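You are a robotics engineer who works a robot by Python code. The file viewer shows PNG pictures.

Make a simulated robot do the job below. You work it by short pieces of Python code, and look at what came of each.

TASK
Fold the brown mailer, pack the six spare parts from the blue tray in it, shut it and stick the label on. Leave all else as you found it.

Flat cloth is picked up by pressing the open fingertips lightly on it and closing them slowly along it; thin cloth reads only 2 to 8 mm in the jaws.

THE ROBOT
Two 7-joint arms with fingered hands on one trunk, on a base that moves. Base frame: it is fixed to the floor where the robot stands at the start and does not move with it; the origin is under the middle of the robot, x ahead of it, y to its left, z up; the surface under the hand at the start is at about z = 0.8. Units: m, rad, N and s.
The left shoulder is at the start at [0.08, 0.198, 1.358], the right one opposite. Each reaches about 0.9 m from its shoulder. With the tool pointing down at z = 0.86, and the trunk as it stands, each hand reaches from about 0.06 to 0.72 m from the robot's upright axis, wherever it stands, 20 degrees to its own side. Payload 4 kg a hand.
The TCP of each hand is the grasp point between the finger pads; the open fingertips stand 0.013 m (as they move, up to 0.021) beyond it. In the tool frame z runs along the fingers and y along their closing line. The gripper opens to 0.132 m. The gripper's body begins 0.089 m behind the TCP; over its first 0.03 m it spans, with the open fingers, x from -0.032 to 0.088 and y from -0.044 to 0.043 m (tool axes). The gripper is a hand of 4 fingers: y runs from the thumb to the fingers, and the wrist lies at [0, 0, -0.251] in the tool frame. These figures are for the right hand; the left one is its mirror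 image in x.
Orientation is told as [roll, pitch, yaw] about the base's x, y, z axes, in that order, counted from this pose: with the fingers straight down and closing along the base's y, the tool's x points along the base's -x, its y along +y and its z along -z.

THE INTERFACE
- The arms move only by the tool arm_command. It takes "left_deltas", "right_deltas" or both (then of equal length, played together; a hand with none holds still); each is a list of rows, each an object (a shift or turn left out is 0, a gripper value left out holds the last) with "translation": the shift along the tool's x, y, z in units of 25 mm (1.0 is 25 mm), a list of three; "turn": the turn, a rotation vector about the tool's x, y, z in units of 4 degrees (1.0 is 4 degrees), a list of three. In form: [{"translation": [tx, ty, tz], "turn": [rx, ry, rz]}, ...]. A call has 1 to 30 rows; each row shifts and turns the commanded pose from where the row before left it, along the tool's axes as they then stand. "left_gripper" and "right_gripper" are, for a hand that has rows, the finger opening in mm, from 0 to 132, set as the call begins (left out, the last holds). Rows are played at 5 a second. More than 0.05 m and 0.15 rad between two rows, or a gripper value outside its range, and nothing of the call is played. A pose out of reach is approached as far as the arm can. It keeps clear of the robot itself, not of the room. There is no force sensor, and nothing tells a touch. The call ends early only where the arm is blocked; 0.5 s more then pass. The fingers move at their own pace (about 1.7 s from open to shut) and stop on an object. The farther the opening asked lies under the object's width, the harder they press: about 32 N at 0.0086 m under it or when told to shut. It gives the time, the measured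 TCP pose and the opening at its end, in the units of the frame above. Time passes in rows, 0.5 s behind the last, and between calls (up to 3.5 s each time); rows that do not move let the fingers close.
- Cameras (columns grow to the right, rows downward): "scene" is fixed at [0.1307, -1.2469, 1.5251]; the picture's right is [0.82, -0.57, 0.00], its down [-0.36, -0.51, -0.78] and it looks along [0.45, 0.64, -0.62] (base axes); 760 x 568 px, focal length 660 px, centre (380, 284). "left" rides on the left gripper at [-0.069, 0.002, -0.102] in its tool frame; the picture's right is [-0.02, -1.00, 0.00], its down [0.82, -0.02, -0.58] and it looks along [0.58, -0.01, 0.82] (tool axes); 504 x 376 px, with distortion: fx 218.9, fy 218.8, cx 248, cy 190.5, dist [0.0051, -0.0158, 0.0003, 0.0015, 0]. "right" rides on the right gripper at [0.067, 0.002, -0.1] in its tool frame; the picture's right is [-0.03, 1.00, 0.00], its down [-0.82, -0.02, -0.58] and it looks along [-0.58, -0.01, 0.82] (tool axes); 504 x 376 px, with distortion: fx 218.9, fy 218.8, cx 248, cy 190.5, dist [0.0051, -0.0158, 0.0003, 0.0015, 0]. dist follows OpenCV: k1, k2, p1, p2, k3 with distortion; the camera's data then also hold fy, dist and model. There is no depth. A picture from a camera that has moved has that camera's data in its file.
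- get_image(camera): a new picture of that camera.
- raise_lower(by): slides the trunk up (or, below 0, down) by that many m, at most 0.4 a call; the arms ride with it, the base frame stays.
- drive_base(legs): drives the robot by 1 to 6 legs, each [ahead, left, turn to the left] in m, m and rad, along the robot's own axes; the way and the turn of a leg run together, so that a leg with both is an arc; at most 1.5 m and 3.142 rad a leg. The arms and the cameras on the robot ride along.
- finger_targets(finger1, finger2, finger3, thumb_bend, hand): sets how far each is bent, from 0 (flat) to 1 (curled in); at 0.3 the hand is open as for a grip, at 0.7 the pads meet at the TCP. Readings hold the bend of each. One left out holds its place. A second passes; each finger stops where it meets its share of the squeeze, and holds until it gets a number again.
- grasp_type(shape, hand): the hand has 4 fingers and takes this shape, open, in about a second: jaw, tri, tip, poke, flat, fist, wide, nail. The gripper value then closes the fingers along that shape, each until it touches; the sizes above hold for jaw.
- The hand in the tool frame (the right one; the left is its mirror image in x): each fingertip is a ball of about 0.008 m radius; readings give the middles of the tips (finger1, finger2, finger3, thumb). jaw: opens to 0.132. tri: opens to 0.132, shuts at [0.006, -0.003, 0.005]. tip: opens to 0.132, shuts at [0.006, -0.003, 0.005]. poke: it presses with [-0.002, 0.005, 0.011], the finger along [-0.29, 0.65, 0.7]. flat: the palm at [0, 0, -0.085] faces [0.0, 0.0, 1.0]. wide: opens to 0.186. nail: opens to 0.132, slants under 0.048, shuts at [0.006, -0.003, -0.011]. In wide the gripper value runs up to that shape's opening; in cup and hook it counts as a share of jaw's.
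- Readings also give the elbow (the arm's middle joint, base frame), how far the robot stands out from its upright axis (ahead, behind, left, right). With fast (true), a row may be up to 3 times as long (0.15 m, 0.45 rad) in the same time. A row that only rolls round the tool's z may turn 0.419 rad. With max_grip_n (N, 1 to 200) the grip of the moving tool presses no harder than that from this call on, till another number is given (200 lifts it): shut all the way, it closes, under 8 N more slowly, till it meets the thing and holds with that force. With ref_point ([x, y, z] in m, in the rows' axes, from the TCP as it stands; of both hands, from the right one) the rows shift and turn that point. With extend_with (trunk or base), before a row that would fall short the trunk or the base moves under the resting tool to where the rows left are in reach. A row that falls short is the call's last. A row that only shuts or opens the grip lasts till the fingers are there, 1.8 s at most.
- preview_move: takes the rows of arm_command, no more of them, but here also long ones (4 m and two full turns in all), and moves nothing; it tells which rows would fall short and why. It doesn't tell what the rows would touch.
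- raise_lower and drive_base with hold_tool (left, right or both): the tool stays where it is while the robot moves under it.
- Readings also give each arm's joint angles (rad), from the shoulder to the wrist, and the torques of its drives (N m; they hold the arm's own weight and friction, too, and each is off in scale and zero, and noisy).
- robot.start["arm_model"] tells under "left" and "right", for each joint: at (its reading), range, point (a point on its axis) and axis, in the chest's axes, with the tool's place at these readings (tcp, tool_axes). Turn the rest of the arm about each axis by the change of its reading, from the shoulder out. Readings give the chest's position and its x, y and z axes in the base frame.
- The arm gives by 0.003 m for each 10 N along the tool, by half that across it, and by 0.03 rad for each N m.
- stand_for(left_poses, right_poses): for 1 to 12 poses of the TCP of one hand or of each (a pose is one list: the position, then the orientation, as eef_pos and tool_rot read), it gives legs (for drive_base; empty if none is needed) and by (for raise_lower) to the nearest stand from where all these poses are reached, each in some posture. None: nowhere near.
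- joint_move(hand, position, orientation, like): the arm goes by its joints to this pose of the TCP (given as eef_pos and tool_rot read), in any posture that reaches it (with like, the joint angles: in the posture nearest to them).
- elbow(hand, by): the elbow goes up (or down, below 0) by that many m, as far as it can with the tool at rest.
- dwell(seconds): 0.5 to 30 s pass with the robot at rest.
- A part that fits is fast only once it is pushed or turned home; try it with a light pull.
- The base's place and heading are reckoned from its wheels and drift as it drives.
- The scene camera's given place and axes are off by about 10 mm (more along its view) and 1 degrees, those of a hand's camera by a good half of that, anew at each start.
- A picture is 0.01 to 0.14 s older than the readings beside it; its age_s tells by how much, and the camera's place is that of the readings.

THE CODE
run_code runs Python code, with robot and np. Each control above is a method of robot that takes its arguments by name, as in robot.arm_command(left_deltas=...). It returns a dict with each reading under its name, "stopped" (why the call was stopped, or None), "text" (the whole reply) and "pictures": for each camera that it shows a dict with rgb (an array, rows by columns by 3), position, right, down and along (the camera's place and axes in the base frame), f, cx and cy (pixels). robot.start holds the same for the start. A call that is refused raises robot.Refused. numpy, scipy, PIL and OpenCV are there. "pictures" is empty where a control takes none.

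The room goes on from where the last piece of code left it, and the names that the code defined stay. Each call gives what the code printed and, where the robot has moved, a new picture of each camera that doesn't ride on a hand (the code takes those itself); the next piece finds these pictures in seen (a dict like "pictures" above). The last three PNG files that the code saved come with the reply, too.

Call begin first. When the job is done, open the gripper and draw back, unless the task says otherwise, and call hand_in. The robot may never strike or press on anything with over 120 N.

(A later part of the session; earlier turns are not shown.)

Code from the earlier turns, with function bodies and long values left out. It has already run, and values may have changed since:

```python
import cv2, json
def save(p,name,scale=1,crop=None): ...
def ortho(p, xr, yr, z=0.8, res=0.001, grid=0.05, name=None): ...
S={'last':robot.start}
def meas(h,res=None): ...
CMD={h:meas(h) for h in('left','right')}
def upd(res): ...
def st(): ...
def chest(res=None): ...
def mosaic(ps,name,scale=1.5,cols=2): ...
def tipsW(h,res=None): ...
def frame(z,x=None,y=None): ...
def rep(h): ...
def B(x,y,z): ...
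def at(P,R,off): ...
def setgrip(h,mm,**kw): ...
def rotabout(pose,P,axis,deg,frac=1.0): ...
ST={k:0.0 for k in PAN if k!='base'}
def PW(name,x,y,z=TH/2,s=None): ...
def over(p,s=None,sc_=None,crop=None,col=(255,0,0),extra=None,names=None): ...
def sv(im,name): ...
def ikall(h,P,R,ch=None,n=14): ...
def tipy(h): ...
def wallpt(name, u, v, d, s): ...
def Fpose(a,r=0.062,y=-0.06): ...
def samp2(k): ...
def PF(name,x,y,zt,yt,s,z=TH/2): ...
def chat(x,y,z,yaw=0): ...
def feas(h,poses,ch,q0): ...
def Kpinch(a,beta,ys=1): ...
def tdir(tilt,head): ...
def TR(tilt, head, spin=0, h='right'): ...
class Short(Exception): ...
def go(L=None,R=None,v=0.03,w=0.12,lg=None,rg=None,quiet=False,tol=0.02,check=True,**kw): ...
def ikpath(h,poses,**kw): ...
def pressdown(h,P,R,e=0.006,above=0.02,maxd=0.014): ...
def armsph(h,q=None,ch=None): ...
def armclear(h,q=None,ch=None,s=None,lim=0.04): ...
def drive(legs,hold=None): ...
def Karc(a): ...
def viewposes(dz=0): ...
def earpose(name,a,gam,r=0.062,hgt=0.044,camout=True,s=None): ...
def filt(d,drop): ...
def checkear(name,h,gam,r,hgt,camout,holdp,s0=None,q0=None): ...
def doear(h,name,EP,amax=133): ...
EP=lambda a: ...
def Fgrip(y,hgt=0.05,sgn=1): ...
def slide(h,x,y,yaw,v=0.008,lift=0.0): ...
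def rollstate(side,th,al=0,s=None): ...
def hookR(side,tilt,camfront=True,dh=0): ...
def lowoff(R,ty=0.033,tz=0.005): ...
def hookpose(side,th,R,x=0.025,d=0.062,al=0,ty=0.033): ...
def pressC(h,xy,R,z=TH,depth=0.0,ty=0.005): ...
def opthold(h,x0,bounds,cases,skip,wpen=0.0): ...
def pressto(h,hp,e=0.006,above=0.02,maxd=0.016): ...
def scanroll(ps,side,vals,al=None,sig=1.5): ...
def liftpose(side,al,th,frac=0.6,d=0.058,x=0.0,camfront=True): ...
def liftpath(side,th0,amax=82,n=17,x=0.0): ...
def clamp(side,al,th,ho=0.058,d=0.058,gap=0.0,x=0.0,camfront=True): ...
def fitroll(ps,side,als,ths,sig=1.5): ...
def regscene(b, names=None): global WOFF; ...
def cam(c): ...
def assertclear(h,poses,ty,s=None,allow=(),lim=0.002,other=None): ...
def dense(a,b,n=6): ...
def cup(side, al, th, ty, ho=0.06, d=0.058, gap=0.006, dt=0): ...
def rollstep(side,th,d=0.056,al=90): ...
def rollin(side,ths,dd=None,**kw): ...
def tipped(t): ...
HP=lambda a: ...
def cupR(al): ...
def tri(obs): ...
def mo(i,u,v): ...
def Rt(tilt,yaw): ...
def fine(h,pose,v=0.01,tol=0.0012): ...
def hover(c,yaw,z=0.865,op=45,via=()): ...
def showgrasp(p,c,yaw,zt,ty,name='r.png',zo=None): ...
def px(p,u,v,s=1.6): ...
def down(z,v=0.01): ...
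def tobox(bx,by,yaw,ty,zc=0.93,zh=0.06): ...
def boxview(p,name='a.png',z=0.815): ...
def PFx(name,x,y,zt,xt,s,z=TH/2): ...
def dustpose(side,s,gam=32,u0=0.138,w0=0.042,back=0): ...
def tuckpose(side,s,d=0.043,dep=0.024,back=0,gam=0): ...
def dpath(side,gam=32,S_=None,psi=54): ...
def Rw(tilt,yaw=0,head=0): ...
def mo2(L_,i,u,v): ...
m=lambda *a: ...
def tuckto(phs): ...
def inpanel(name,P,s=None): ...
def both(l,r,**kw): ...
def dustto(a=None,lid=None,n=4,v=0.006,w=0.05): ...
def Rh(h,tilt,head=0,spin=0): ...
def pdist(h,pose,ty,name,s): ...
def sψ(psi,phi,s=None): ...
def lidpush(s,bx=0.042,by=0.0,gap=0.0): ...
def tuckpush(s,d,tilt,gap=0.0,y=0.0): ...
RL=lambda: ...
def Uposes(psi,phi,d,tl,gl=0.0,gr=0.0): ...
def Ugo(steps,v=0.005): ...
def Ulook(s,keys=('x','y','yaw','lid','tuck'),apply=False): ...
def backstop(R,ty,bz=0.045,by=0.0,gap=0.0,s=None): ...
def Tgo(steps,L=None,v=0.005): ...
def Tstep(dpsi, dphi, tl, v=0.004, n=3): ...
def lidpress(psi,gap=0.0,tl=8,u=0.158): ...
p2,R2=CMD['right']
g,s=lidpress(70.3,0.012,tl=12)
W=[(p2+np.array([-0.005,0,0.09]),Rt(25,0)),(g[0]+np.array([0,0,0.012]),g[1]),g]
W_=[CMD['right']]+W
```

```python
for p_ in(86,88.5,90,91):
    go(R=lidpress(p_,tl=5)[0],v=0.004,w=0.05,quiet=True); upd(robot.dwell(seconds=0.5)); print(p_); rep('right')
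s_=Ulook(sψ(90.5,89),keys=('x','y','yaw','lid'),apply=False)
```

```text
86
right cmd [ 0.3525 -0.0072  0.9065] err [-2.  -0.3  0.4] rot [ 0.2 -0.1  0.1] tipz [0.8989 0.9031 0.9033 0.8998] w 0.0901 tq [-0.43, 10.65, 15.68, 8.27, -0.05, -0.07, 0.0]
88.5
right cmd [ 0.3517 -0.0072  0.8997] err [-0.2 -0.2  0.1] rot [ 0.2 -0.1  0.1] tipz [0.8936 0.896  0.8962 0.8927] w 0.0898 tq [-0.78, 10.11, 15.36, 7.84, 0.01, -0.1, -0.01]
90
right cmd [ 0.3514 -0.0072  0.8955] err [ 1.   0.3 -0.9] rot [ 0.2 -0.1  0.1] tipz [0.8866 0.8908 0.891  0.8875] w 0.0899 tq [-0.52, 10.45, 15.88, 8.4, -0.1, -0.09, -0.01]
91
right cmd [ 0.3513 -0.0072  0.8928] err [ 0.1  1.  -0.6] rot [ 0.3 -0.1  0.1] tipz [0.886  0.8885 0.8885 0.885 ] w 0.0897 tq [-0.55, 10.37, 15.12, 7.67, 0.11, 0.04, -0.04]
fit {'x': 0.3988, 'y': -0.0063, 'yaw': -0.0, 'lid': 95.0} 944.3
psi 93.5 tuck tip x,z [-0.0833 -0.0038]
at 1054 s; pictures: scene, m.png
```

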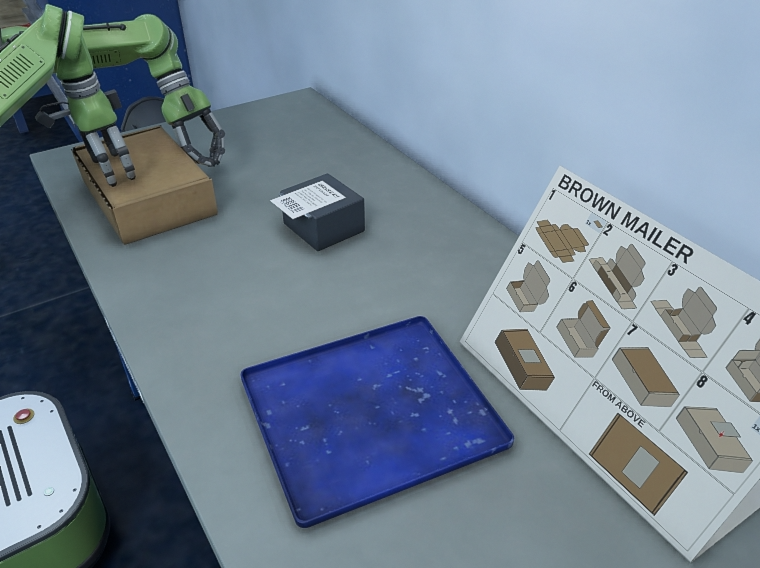

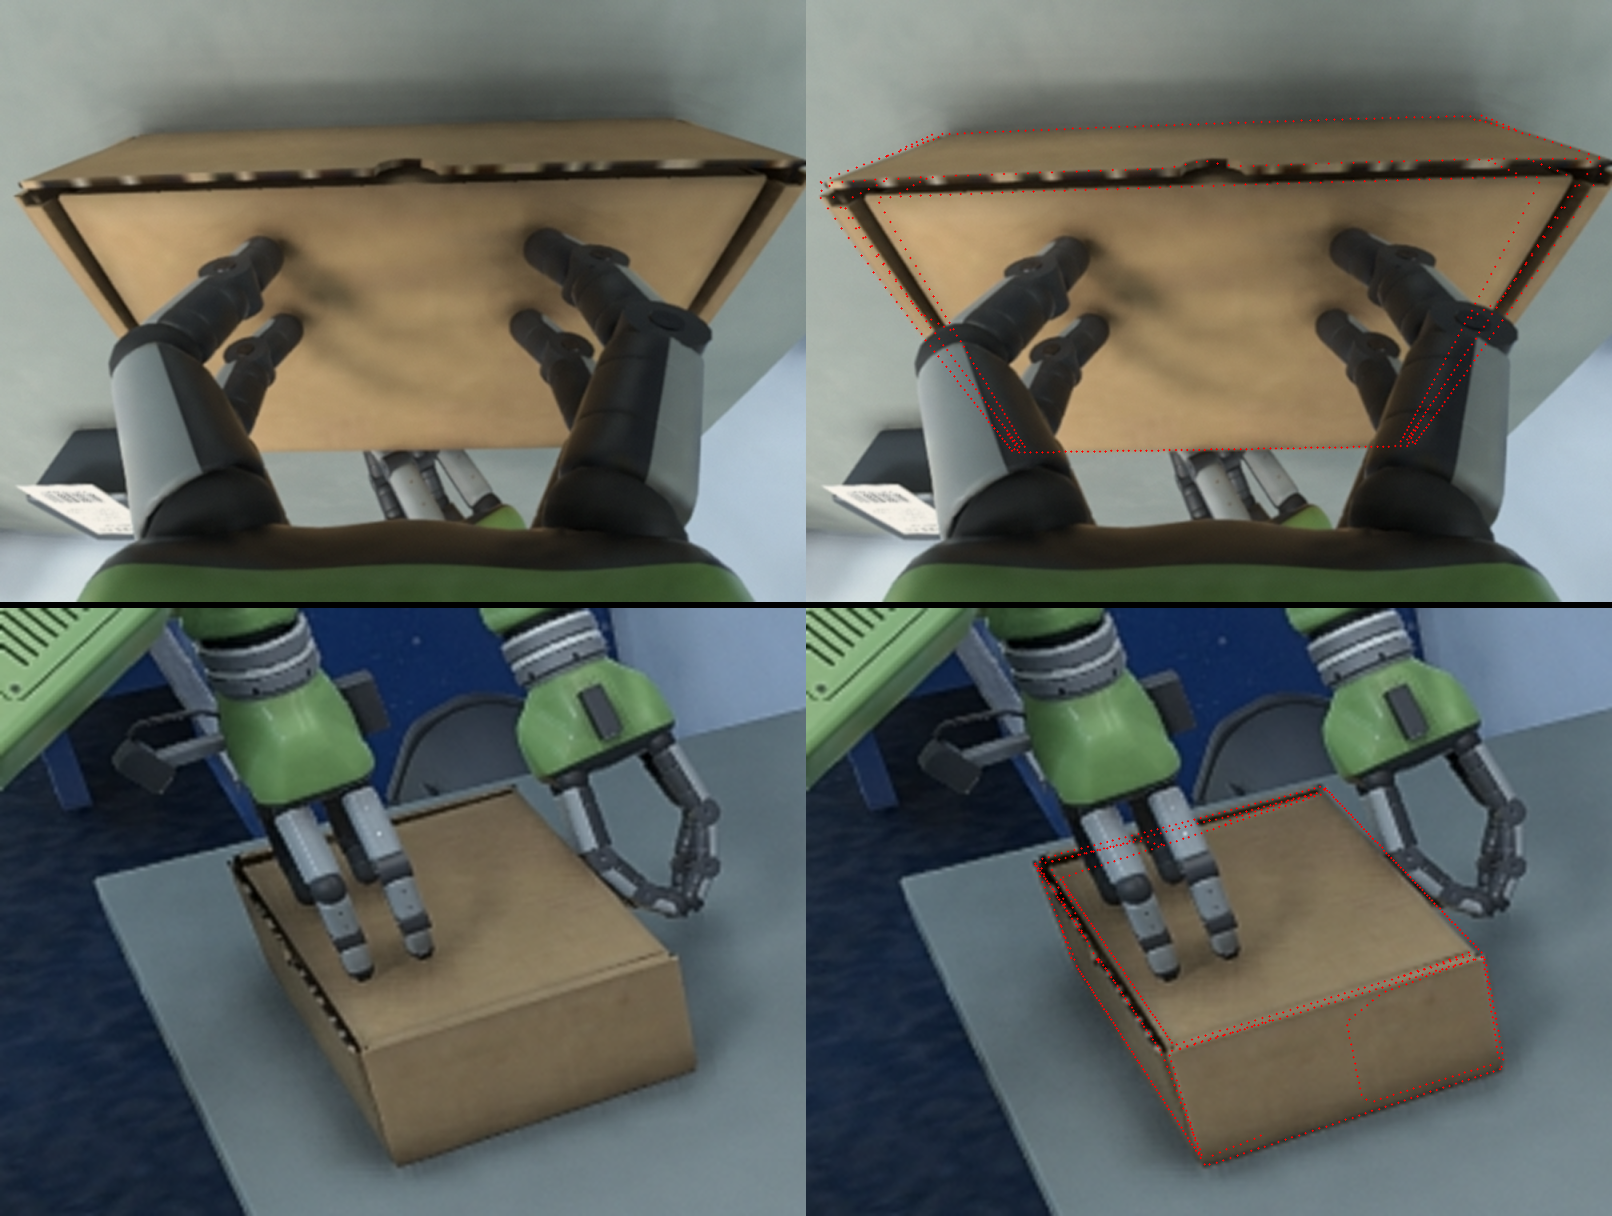

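```python
p2,R2=CMD['right']; p1,R1=CMD['left']
go(R=(p2+np.array([0,0,0.015]),R2),L=(p1+np.array([0.008,0,0.0]),R1),v=0.003,quiet=True)
go(R=(p2+np.array([-0.02,0,0.05]),Rt(15,0)),L=(p1+np.array([0.005,0.0,0.10]),R1),v=0.015,quiet=True)
upd(robot.dwell(seconds=3))
s_=Ulook(sψ(90.5,89),keys=('x','y','yaw'),apply=True)
```

```text
fit {'x': 0.3981, 'y': -0.0041, 'yaw': -0.1} 1066.6
psi 90.5 tuck tip x,z [-0.0878  0.0057]
at 1060 s; pictures: scene, m.png
```

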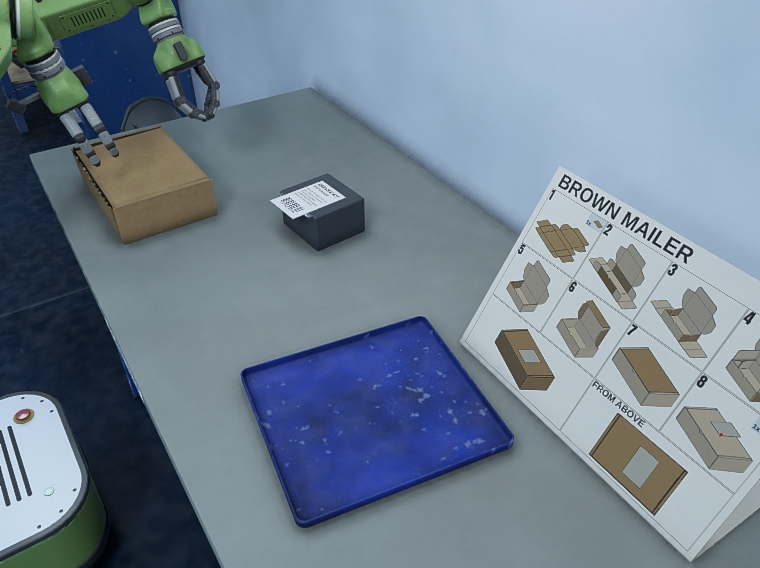

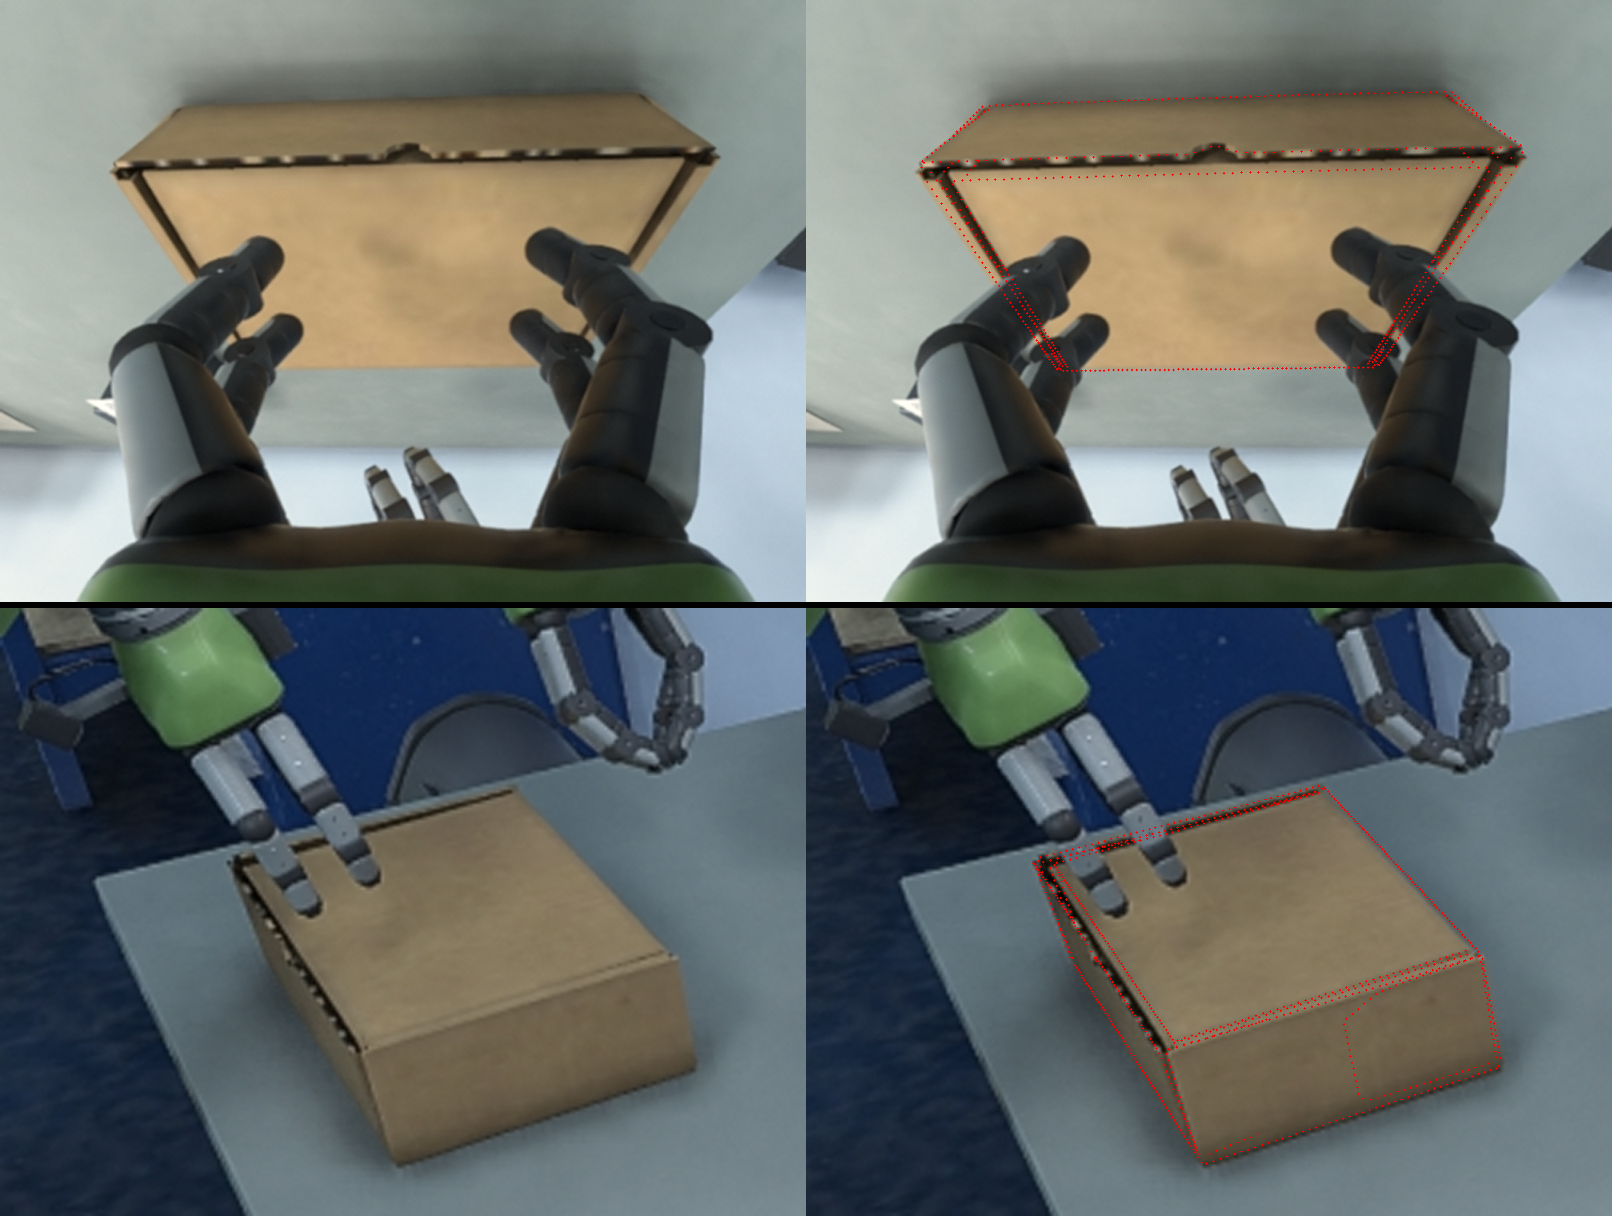

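```python
H=cv2.getPerspectiveTransform(np.float32([(633,1013),(909,1249),(778,1420),(518,1177)]),np.float32([(0.0935,0.139),(0.0935,-0.139),(-0.0935,-0.139),(-0.0935,0.139)]))
q=cv2.perspectiveTransform(np.float32([[(723,1147),(798,1208),(721,1313),(648,1247)]]),H)[0]; print(np.round(q,4),q.mean(0))
p1,R1=CMD['left']
go(L=(np.array([0.47,0.17,0.98]),R1),R=(np.array([0.40,-0.20,0.96]),Rw(12)),v=0.03,rg=132,quiet=True)
LP2=[]
for P,R in ((np.array([0.52,-0.27,0.945]),Rw(12)),(np.array([0.52,-0.35,0.945]),Rw(12))):
    go(R=(P,R),v=0.025,quiet=True); upd(robot.dwell(seconds=0.5)); LP2.append(cam('right'))
st()
os_=[ortho(p,(0.53,0.71),(-0.39,-0.21),0.873,0.00025,0.02) for p in LP2]
mosaic([over(LP2[0],col=None),over(LP2[1],col=None)]+os_,'m.png',scale=0.8)
```

```text
[[ 0.0549  0.0173]
 [ 0.0578 -0.0565]
 [-0.0577 -0.0573]
 [-0.0585  0.0187]] [-0.00089066 -0.01944551]
left [0.4713 0.1717 0.9819] rpy [-11.   27.6  84.3] err mm [1.3 1.7 1.9] deg [-0.   0.  -0.2] grip 0.0 q [ 0.2   0.13  1.22  0.58  1.38 -2.31 -2.38]
right [ 0.52   -0.3504  0.9447] rpy [ -0.1 -12.    0.1] err mm [ 0.  -0.4 -0.3] deg [-0.1 -0.   0.1] grip 0.1321 q [ 0.28  0.4   0.82  0.71  0.8  -2.14 -1.09]
at 1066 s; pictures: scene, m.png
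```

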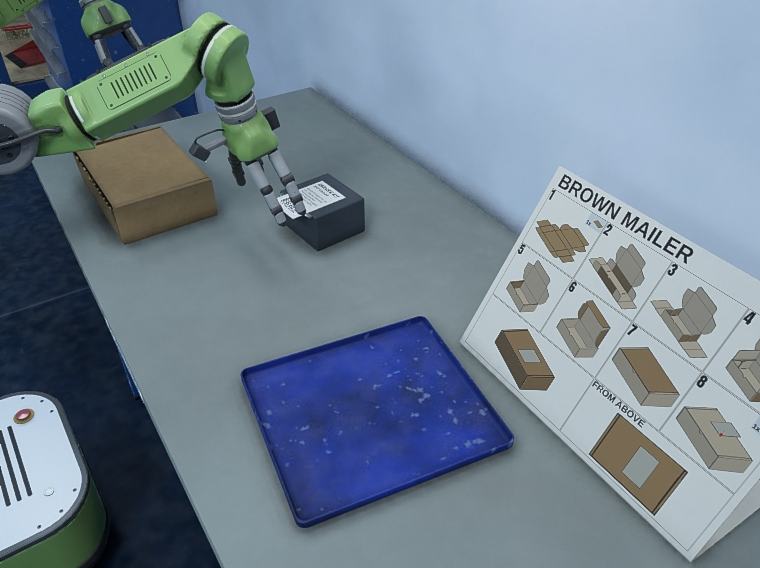

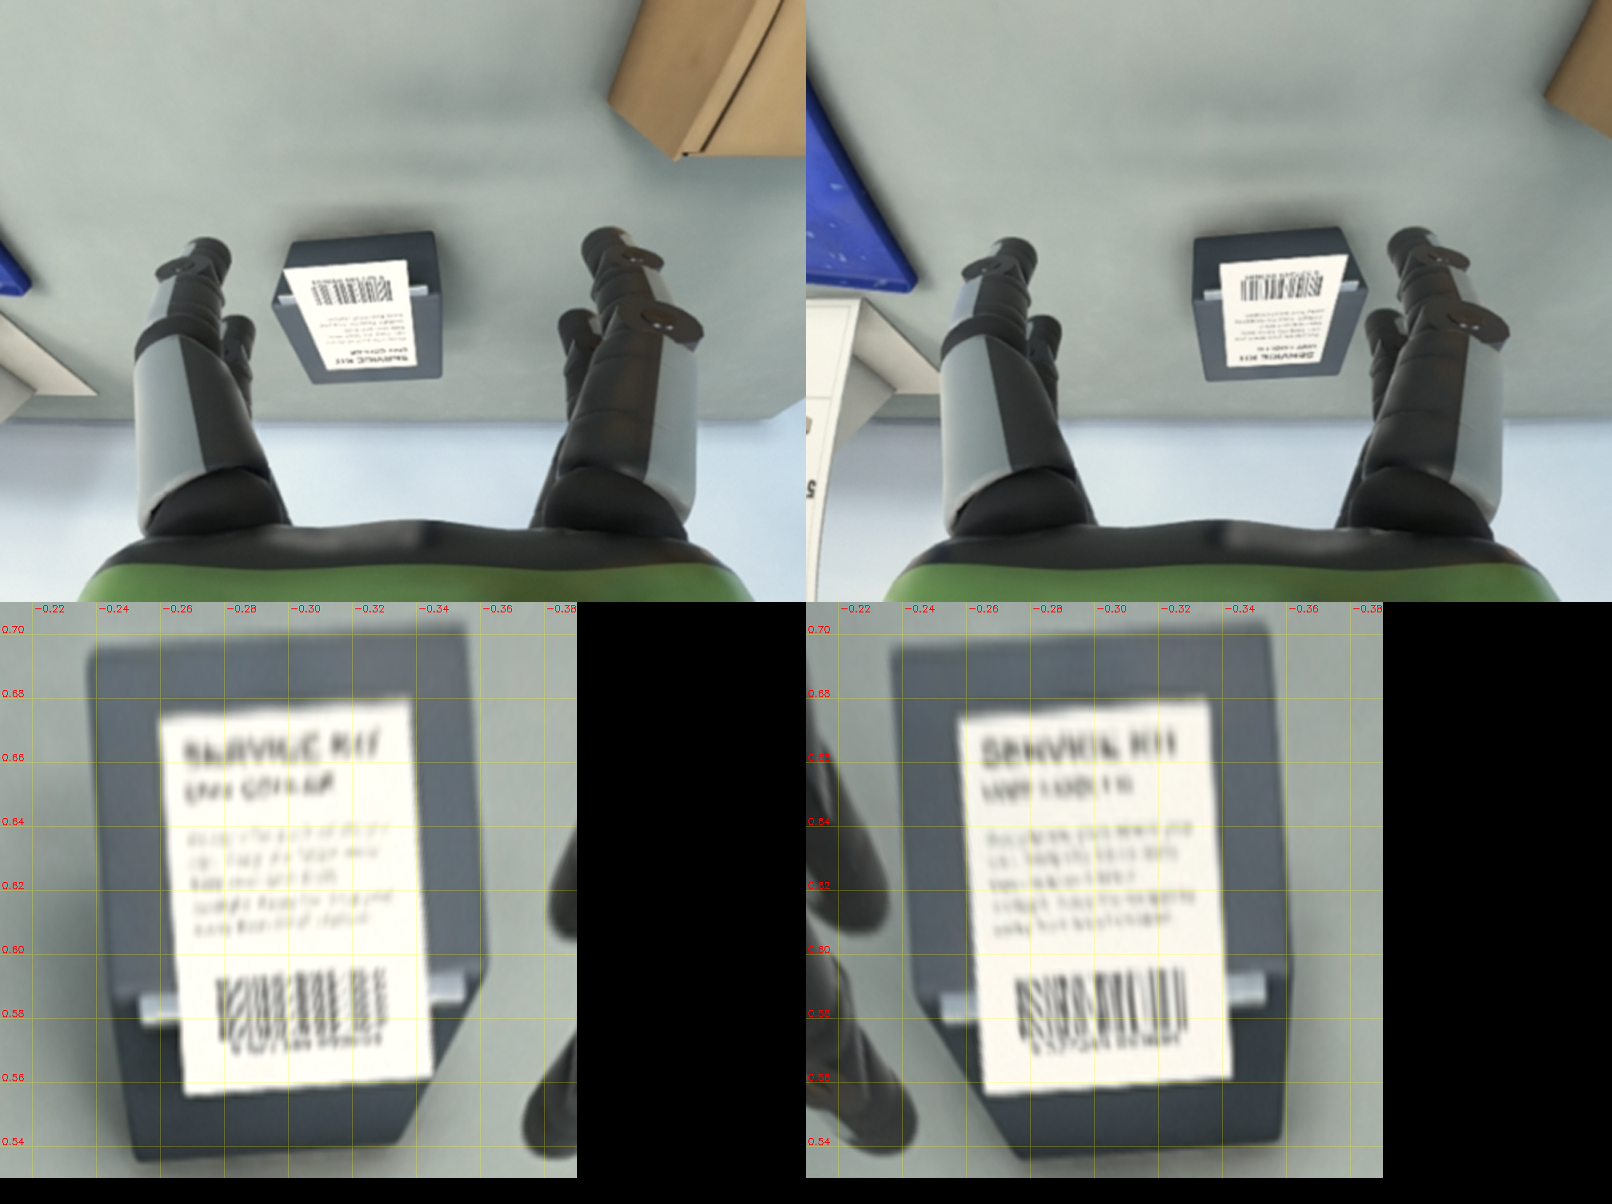

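```python
LYAW=4.0; LN=np.array([0.5575,-0.3052,0.8745]); LLEN=0.116
def Rlab(pitch,yaw,camside):
    a=np.radians(yaw); p=np.radians(pitch); z=np.array([np.cos(a)*np.cos(p),np.sin(a)*np.cos(p),-np.sin(p)])
    return frame(z,x=camside*np.array([-np.sin(a),np.cos(a),0]))
def labpick(pitch=3,back=0,camside=-1,dep=0.009):
    R=Rlab(pitch,LYAW,camside); return (LN+Rlab(0,LYAW,1)[:,2]*dep-R[:,2]*(0.005+back),R)
def labplace(pitch=18,up=0,camside=-1,dep=0.009):
    R=Rlab(pitch,ST['yaw'],camside); far=B(0.058,-0.019,0.0805+up); return (far-R[:,2]*(LLEN-dep+0.005),R)
for cs in(-1,1):
  P_=[labpick(3,0.05,cs),labpick(3,0,cs),(labpick(18,0,cs)[0]+np.array([-0.02,0,0.07]),labpick(18,0,cs)[1]),labplace(18,0.05,cs),labplace(18,0,cs),(labplace(18,0,cs)[0]+np.array([-0.05,0,0]),labplace(18,0,cs)[1])]
  for bx,by,cz in((-0.13,-0.008,1.31),(-0.13,-0.008,1.24),(-0.19,-0.008,1.24)):
    ch=chat(bx,by,cz)
    for q0 in ikall('right',*P_[1],ch,n=8):
        w,m_,qs=feas('right',P_,ch,q0); A=armsph('right',qs[1],ch); ov=A[:,0]+A[:,3]*0.7>0.22
        print(cs,bx,cz,np.round(q0,1),'err',round(w,4),'marg',np.round(m_,2),'low',np.round((A[ov,2]-A[ov,3]).min(),3),'place',np.round(qs[4],1))
```

```text
-1 -0.13 1.31 [ 0.3 -0.1  1.   0.2 -0.9  0.7 -2.7] err 0.0 marg [0.84 0.02 0.02 0.19 0.86 1.69 0.36] low 0.833 place [-0.8 -1.   1.4  1.1 -1.  -1.  -1.4]
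-1 -0.13 1.31 [ 0.3  0.1  0.2  1.1  2.1 -0.5  1.3] err 0.0818 marg [0.84 0.02 0.3  1.07 0.79 1.69 0.02] low 0.833 place [-0.4 -1.1  1.3  1.2  0.3 -0.   3. ]
-1 -0.13 1.24 [ 0.3 -0.1  0.4  1.2 -1.8  0.4 -1.6] err 0.0916 marg [1.5  0.02 0.49 0.75 0.02 1.99 1.43] low 0.833 place [-0.3 -1.1  1.2  1.5 -2.8  0.2 -0.3]
-1 -0.13 1.24 [ 0.3 -0.3  1.1  0.6  2.  -0.5  1.3] err 0.0907 marg [1.5  0.02 0.02 0.55 0.84 2.26 0.02] low 0.833 place [-0.3 -1.1  1.2  1.5  0.3 -0.2  3. ]
-1 -0.19 1.24 [ 0.3  0.1  0.5  0.9  1.8 -0.4  1.5] err 0.0821 marg [1.55 0.02 0.04 0.64 1.07 2.22 0.02] low 0.833 place [-0.3 -1.1  1.6  1.   0.3 -0.1  3. ]
-1 -0.19 1.24 [ 0.3  0.1  0.5  0.8 -1.5  0.4 -1.8] err 0.0831 marg [1.55 0.02 0.02 0.58 0.02 2.24 1.16] low 0.833 place [-0.3 -1.1  1.6  0.9 -2.8  0.1 -0.3]
1 -0.13 1.31 [ 0.3 -0.1  1.1  0.1 -0.9  0.7  0.4] err 0.0 marg [0.84 0.02 0.02 0.05 0.86 1.69 1.09] low 0.833 place [-0.8 -1.   1.4  1.1 -1.  -1.   1.8]
1 -0.13 1.31 [ 0.3  0.1  0.1  1.1  2.1 -0.5 -1.9] err 0.0 marg [0.84 0.53 0.58 0.71 0.8  1.58 1.13] low 0.833 place [-0.8 -0.5  0.5  1.8 -0.8 -1.1  1.5]
1 -0.13 1.24 [ 0.3 -0.1  0.5  1.2 -1.8  0.4  1.5] err 0.0916 marg [1.5  0.02 0.49 0.75 0.02 2.03 0.17] low 0.833 place [-0.3 -1.1  1.2  1.5 -2.8  0.2  2.8]
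1 -0.13 1.24 [ 0.3 -0.1  0.5  1.1  1.6 -0.4 -1.4] err 0.0 marg [0.84 0.39 0.62 0.68 1.25 1.49 1.49] low 0.833 place [-0.8 -0.7  0.7  1.8 -0.7 -1.2  1.3]
1 -0.19 1.24 [ 0.3  0.1  0.6  0.8  1.8 -0.4 -1.7] err 0.0 marg [1.05 0.32 0.26 0.46 1.03 1.74 1.34] low 0.833 place [-0.7 -0.7  1.   1.4 -0.7 -1.   1.2]
1 -0.19 1.24 [ 0.3  0.1  0.4  1.  -1.6  0.4  1.4] err 0.0831 marg [1.55 0.02 0.02 0.88 0.02 2.13 0.12] low 0.833 place [-0.3 -1.1  1.6  0.9 -2.8  0.1  2.9]
at 1066 s; pictures: none, as the robot has not moved
```

```python
CS=1
W=[(np.array([0.46,-0.33,0.95]),Rw(20,-45)),(np.array([0.47,-0.32,0.93]),Rw(35,-88)),(np.array([0.49,-0.315,0.90]),Rlab(25,LYAW,CS)),labpick(3,0.06,CS)]
W_=[CMD['right']]+W; allp=sum([dense(W_[i],W_[i+1],7) for i in range(4)],[]); assertclear('right',allp,0.022,lim=0.01)
w,m_,qs=feas('right',allp,chest(),S['last']['right_joint angles']); print(w,np.round(m_,2),np.round(qs[-1],2))
setgrip('right',28,max_grip_n=15)
go(R=W,v=0.02,w=0.1); upd(robot.dwell(seconds=0.5))
a=cam('right')
def labcorners(N,R):
    return np.array([N+R[:,2]*l+R[:,0]*w_ for l,w_ in((0,0.0385),(0,-0.0385),(LLEN,-0.0385),(LLEN,0.0385))])
sv(over(a,col=None,extra=labcorners(LN,Rlab(0,LYAW,1))),'a.png')
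```

```text
1.4180567635187833e-07 [1.48 0.73 0.5  0.67 1.01 0.72 1.38] [ 0.39 -0.14  0.22  1.37  1.85 -0.53 -1.63]
right 0.028 [[0.0178, 0.0221, 0.0052], [-0.0184, 0.0221, 0.0045], [-0.0183, -0.0202, 0.005], [0.0173, -0.0224, 0.005]]
left [0.4712 0.1719 0.9819] rpy [-11.1  27.6  84.3] err mm [1.2 1.9 1.9] deg [-0.  -0.  -0.2] grip 0.0 q [ 0.2   0.14  1.21  0.57  1.38 -2.31 -2.39]
right [ 0.5006 -0.3095  0.8779] rpy [ 86.7   0.1 -86. ] err mm [-1.1 -0.4 -0. ] deg [ 0.1  0.3 -0. ] grip 0.028 q [ 0.39 -0.15  0.22  1.37  1.84 -0.53 -1.61]
at 1076 s; pictures: scene, a.png
```

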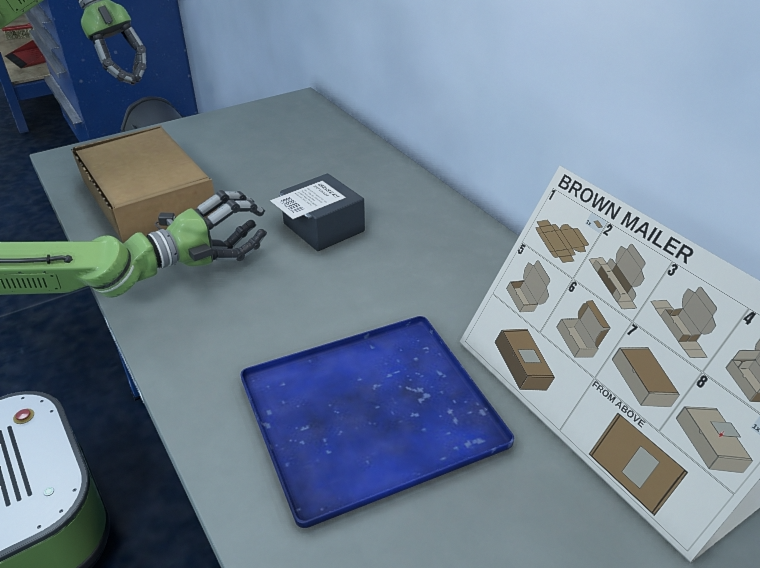

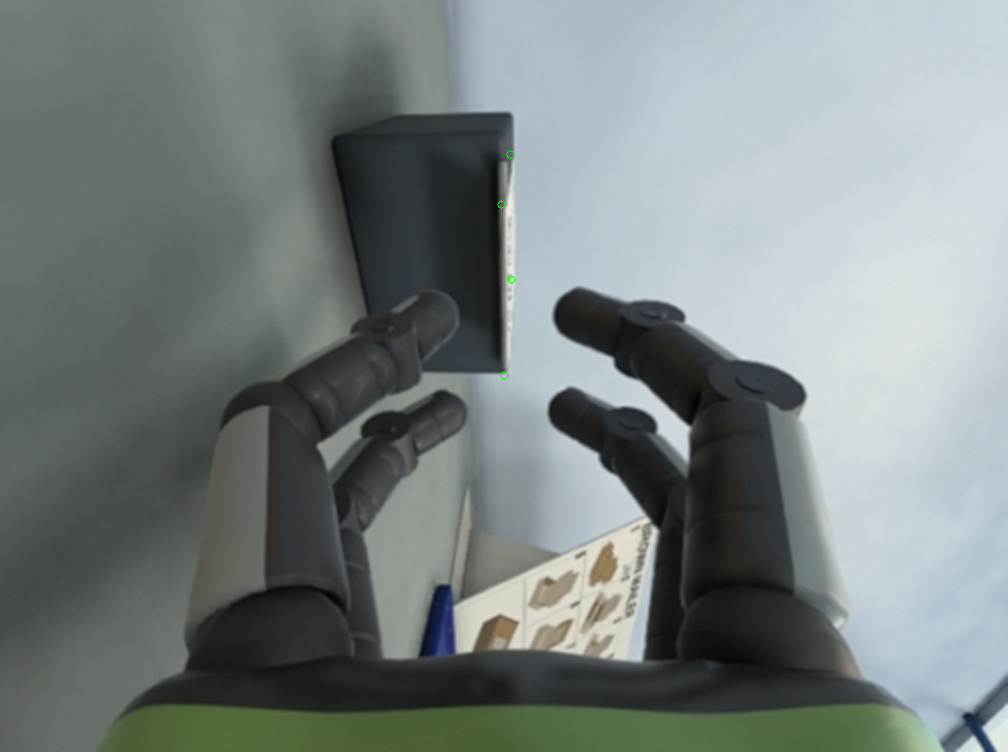

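```python
LN[2]=0.875
go(R=labpick(2,0.02,CS),v=0.01,quiet=True); upd(robot.dwell(seconds=0.5)); a=cam('right')
go(R=labpick(2,0.0,CS),v=0.005,quiet=True); upd(robot.dwell(seconds=0.5)); b=cam('right'); rep('right'); c_=cam('scene')
print(np.round(tipsW('right'),4))
mosaic([over(a,col=None,extra=labcorners(LN,Rlab(0,LYAW,1))),over(b,col=None,extra=labcorners(LN,Rlab(0,LYAW,1)))],'m.png',scale=0.8)
save(c_,'z.png',scale=8,crop=(215,160,375,270))
```

```text
right cmd [ 0.5615 -0.3049  0.8752] err [-0.1 -0.5  1. ] rot [-0.3  0.1 -0.4] tipz [0.898  0.8982 0.8559 0.8535] w 0.028 tq [-0.13, 10.79, 12.99, 9.78, 0.32, -0.35, -0.02]
[[ 0.5663 -0.2871  0.898 ]
 [ 0.5679 -0.3233  0.8982]
 [ 0.5668 -0.3235  0.8559]
 [ 0.5645 -0.288   0.8535]]
at 1079 s; pictures: scene, m.png, z.png
```

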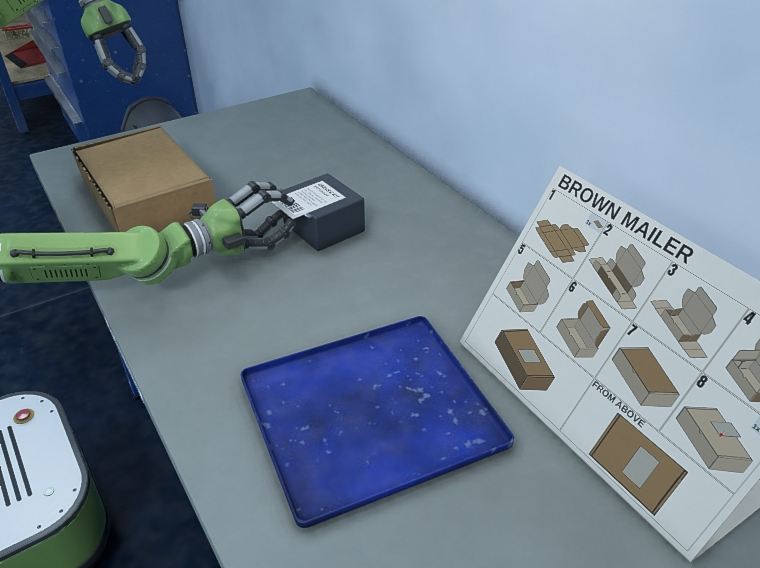

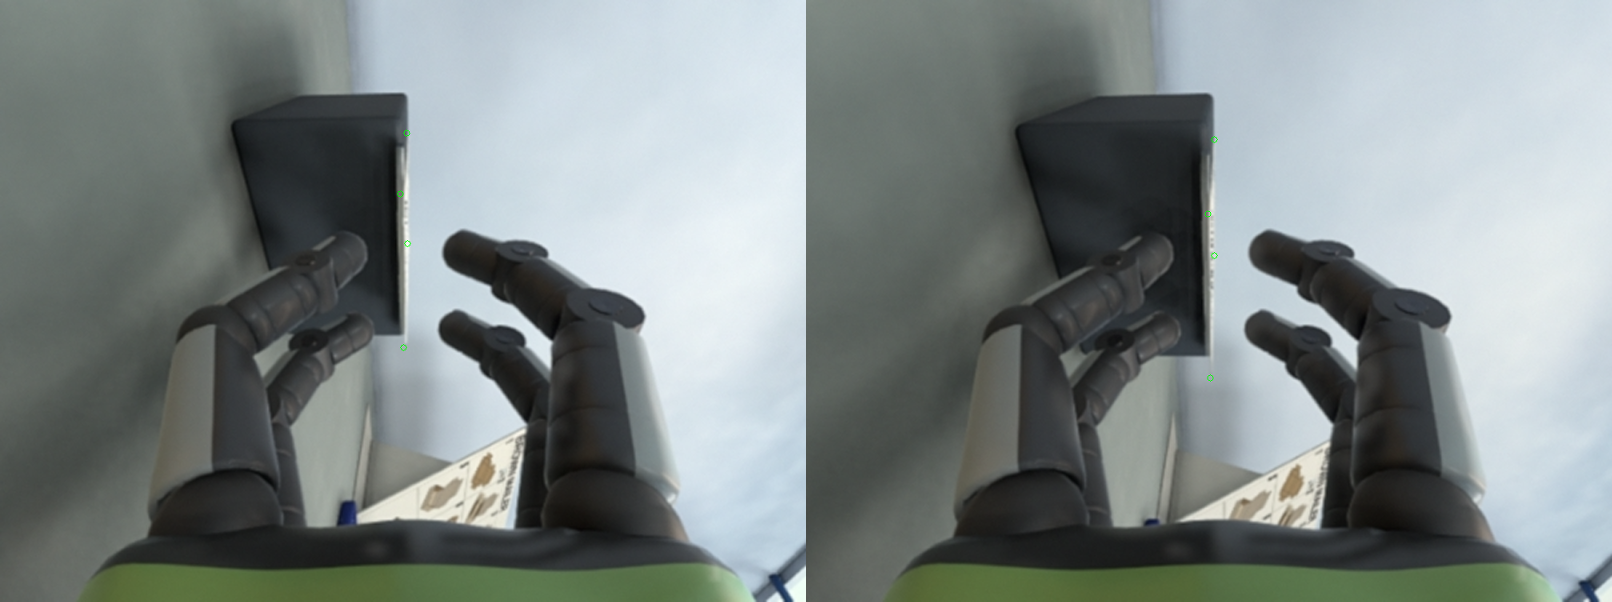

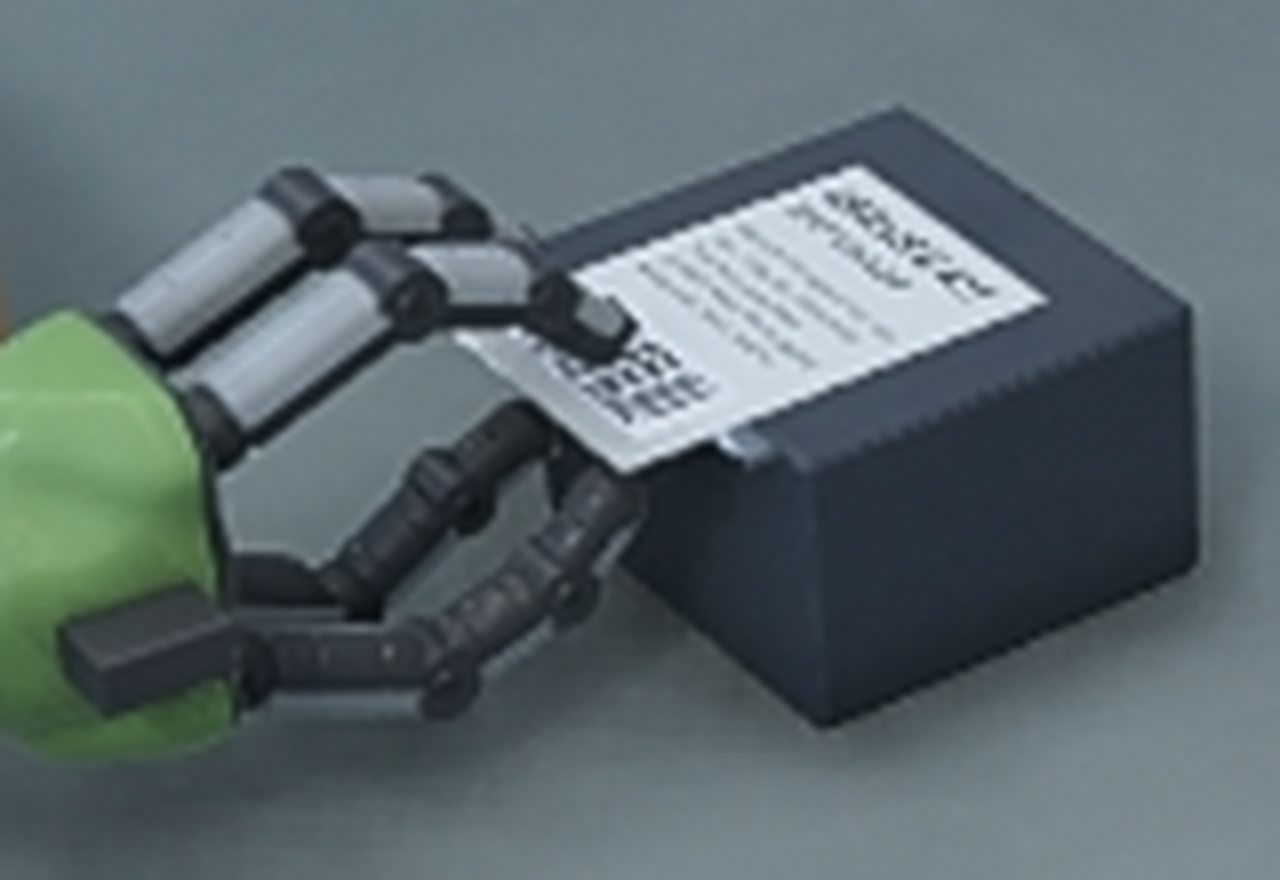

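```python
go(R=labpick(2,-0.002,CS),v=0.004,quiet=True)
setgrip('right',0,max_grip_n=12); upd(robot.dwell(seconds=0.5)); rep('right'); a=cam('right')
G0=CMD['right']; Rl=Rlab(0,LYAW,1); farP=LN+Rl[:,2]*LLEN; axis=Rl[:,0]
def peel(deg,up=0,back=0):
    P,R=rotabout(G0,farP,axis,deg); return (P+np.array([0,0,up])-Rl[:,2]*back,R)
print(peel(4)[0]-G0[0])
go(R=peel(4),v=0.003,w=0.03,quiet=True); upd(robot.dwell(seconds=0.5)); rep('right'); b=cam('right'); c_=cam('scene')
mosaic([over(a,col=None),over(b,col=None)],'m.png',scale=0.8)
save(c_,'z.png',scale=8,crop=(215,160,375,270))
```

```text
right 0.0001 [[0.0181, 0.0055, 0.004], [-0.018, 0.006, 0.004], [-0.0175, -0.0056, 0.0043], [0.019, -0.0052, 0.0043]]
right cmd [ 0.5635 -0.3048  0.8751] err [-1.3 -0.7  0.1] rot [-0.3  0.1 -0.4] tipz [0.8805 0.8811 0.8695 0.8697] w 0.0001 tq [-0.46, 10.85, 12.94, 9.86, 0.34, -0.3, -0.01]
[2.74582914e-04 1.92007078e-05 7.67282959e-03]
right cmd [ 0.5638 -0.3048  0.8828] err [-2.1  1.3  2.1] rot [-0.1 -0.1 -0.1] tipz [0.8899 0.8905 0.8789 0.8792] w 0.0001 tq [-0.33, 10.71, 13.42, 10.07, 0.43, -0.04, -0.02]
at 1084 s; pictures: scene, m.png, z.png
```

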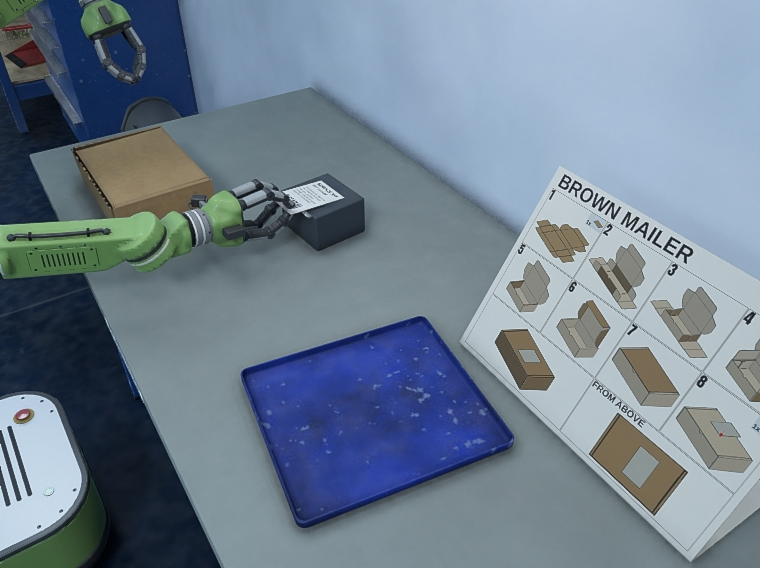

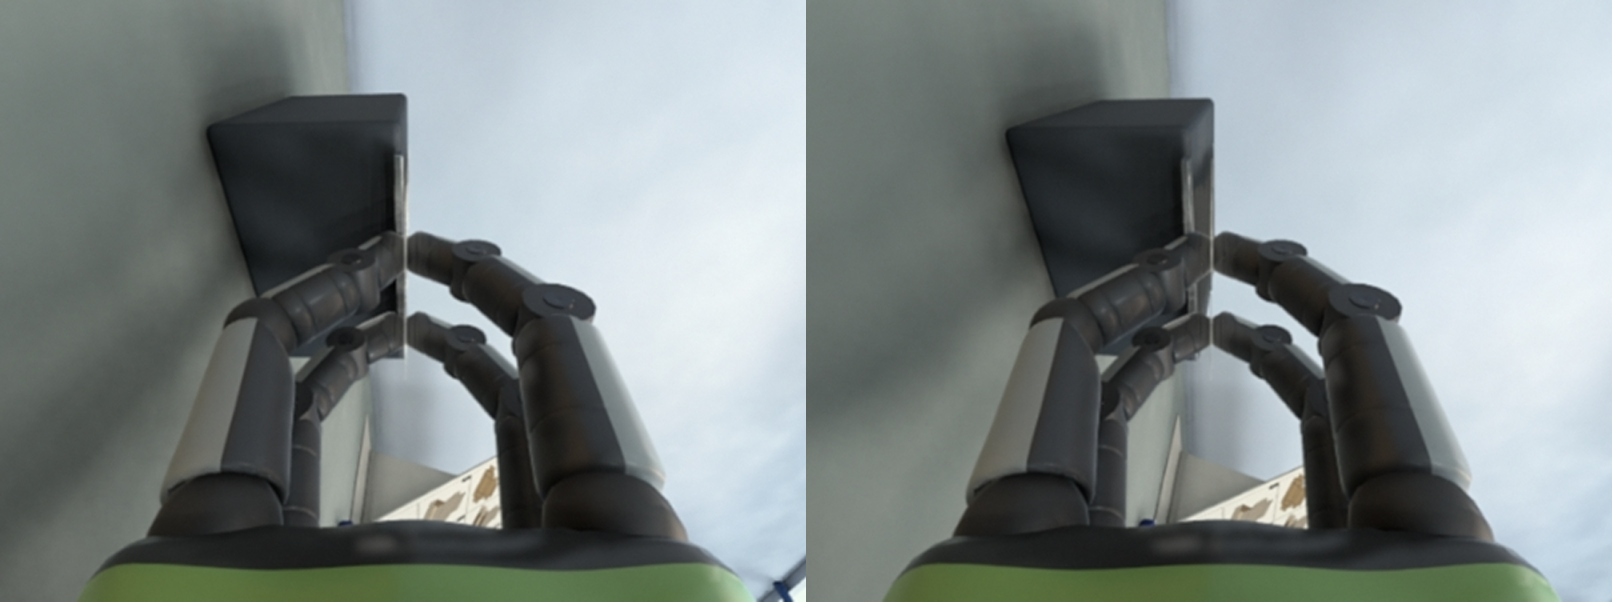

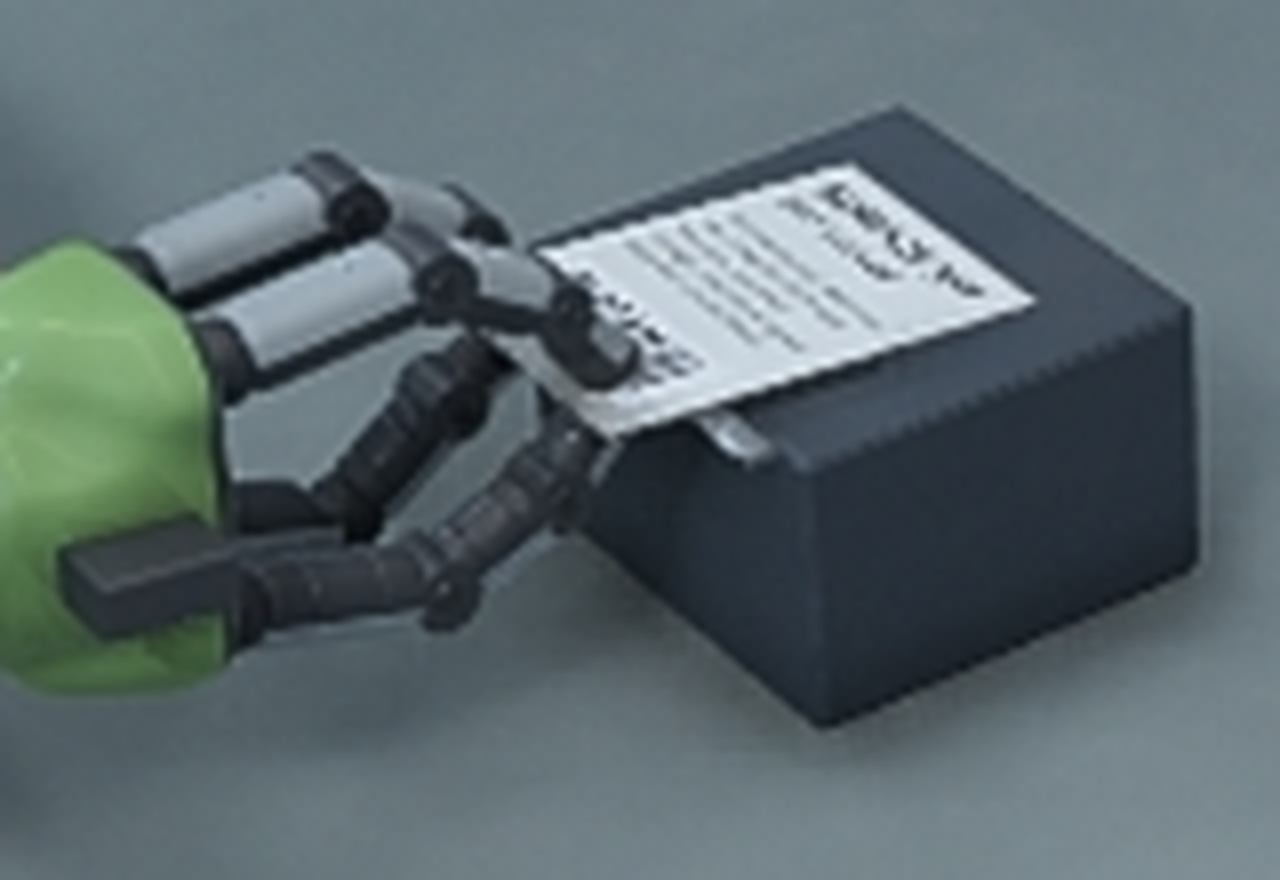

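```python
go(R=[peel(6,0.015),peel(10,0.06,0.02)],v=0.008,w=0.04,quiet=True); upd(robot.dwell(seconds=0.5)); rep('right'); st(); b=cam('right'); c_=cam('scene')
def heldlabel(pose=None,dep=0.010):
    P,R=pose or meas('right'); return labcorners(P+R[:,2]*(0.004-dep),R)
sv(over(b,col=None,extra=heldlabel()),'a.png')
sv(over(c_,col=None,sc_=8,crop=(195,135,375,270),extra=heldlabel()),'z.png')
```

```text
right cmd [ 0.5452 -0.3061  0.9542] err [-1.7  0.7  0.6] rot [-0.3 -0.2 -0.3] tipz [0.9593 0.9599 0.9485 0.9487] w 0.0001 tq [-0.27, 9.07, 15.09, 10.28, 0.4, 0.56, -0.04]
left [0.4712 0.172  0.9819] rpy [-11.   27.6  84.2] err mm [1.2 2.  1.9] deg [-0.   0.  -0.3] grip 0.0 q [ 0.2   0.14  1.21  0.57  1.38 -2.31 -2.38]
right [ 0.5435 -0.3054  0.9548] rpy [ 78.2  -0.3 -86.3] err mm [-1.7  0.7  0.6] deg [-0.3 -0.2 -0.3] grip 0.0001 q [ 0.33 -0.31  0.79  1.22  1.02 -0.59 -0.74]
at 1087 s; pictures: scene, a.png, z.png
```

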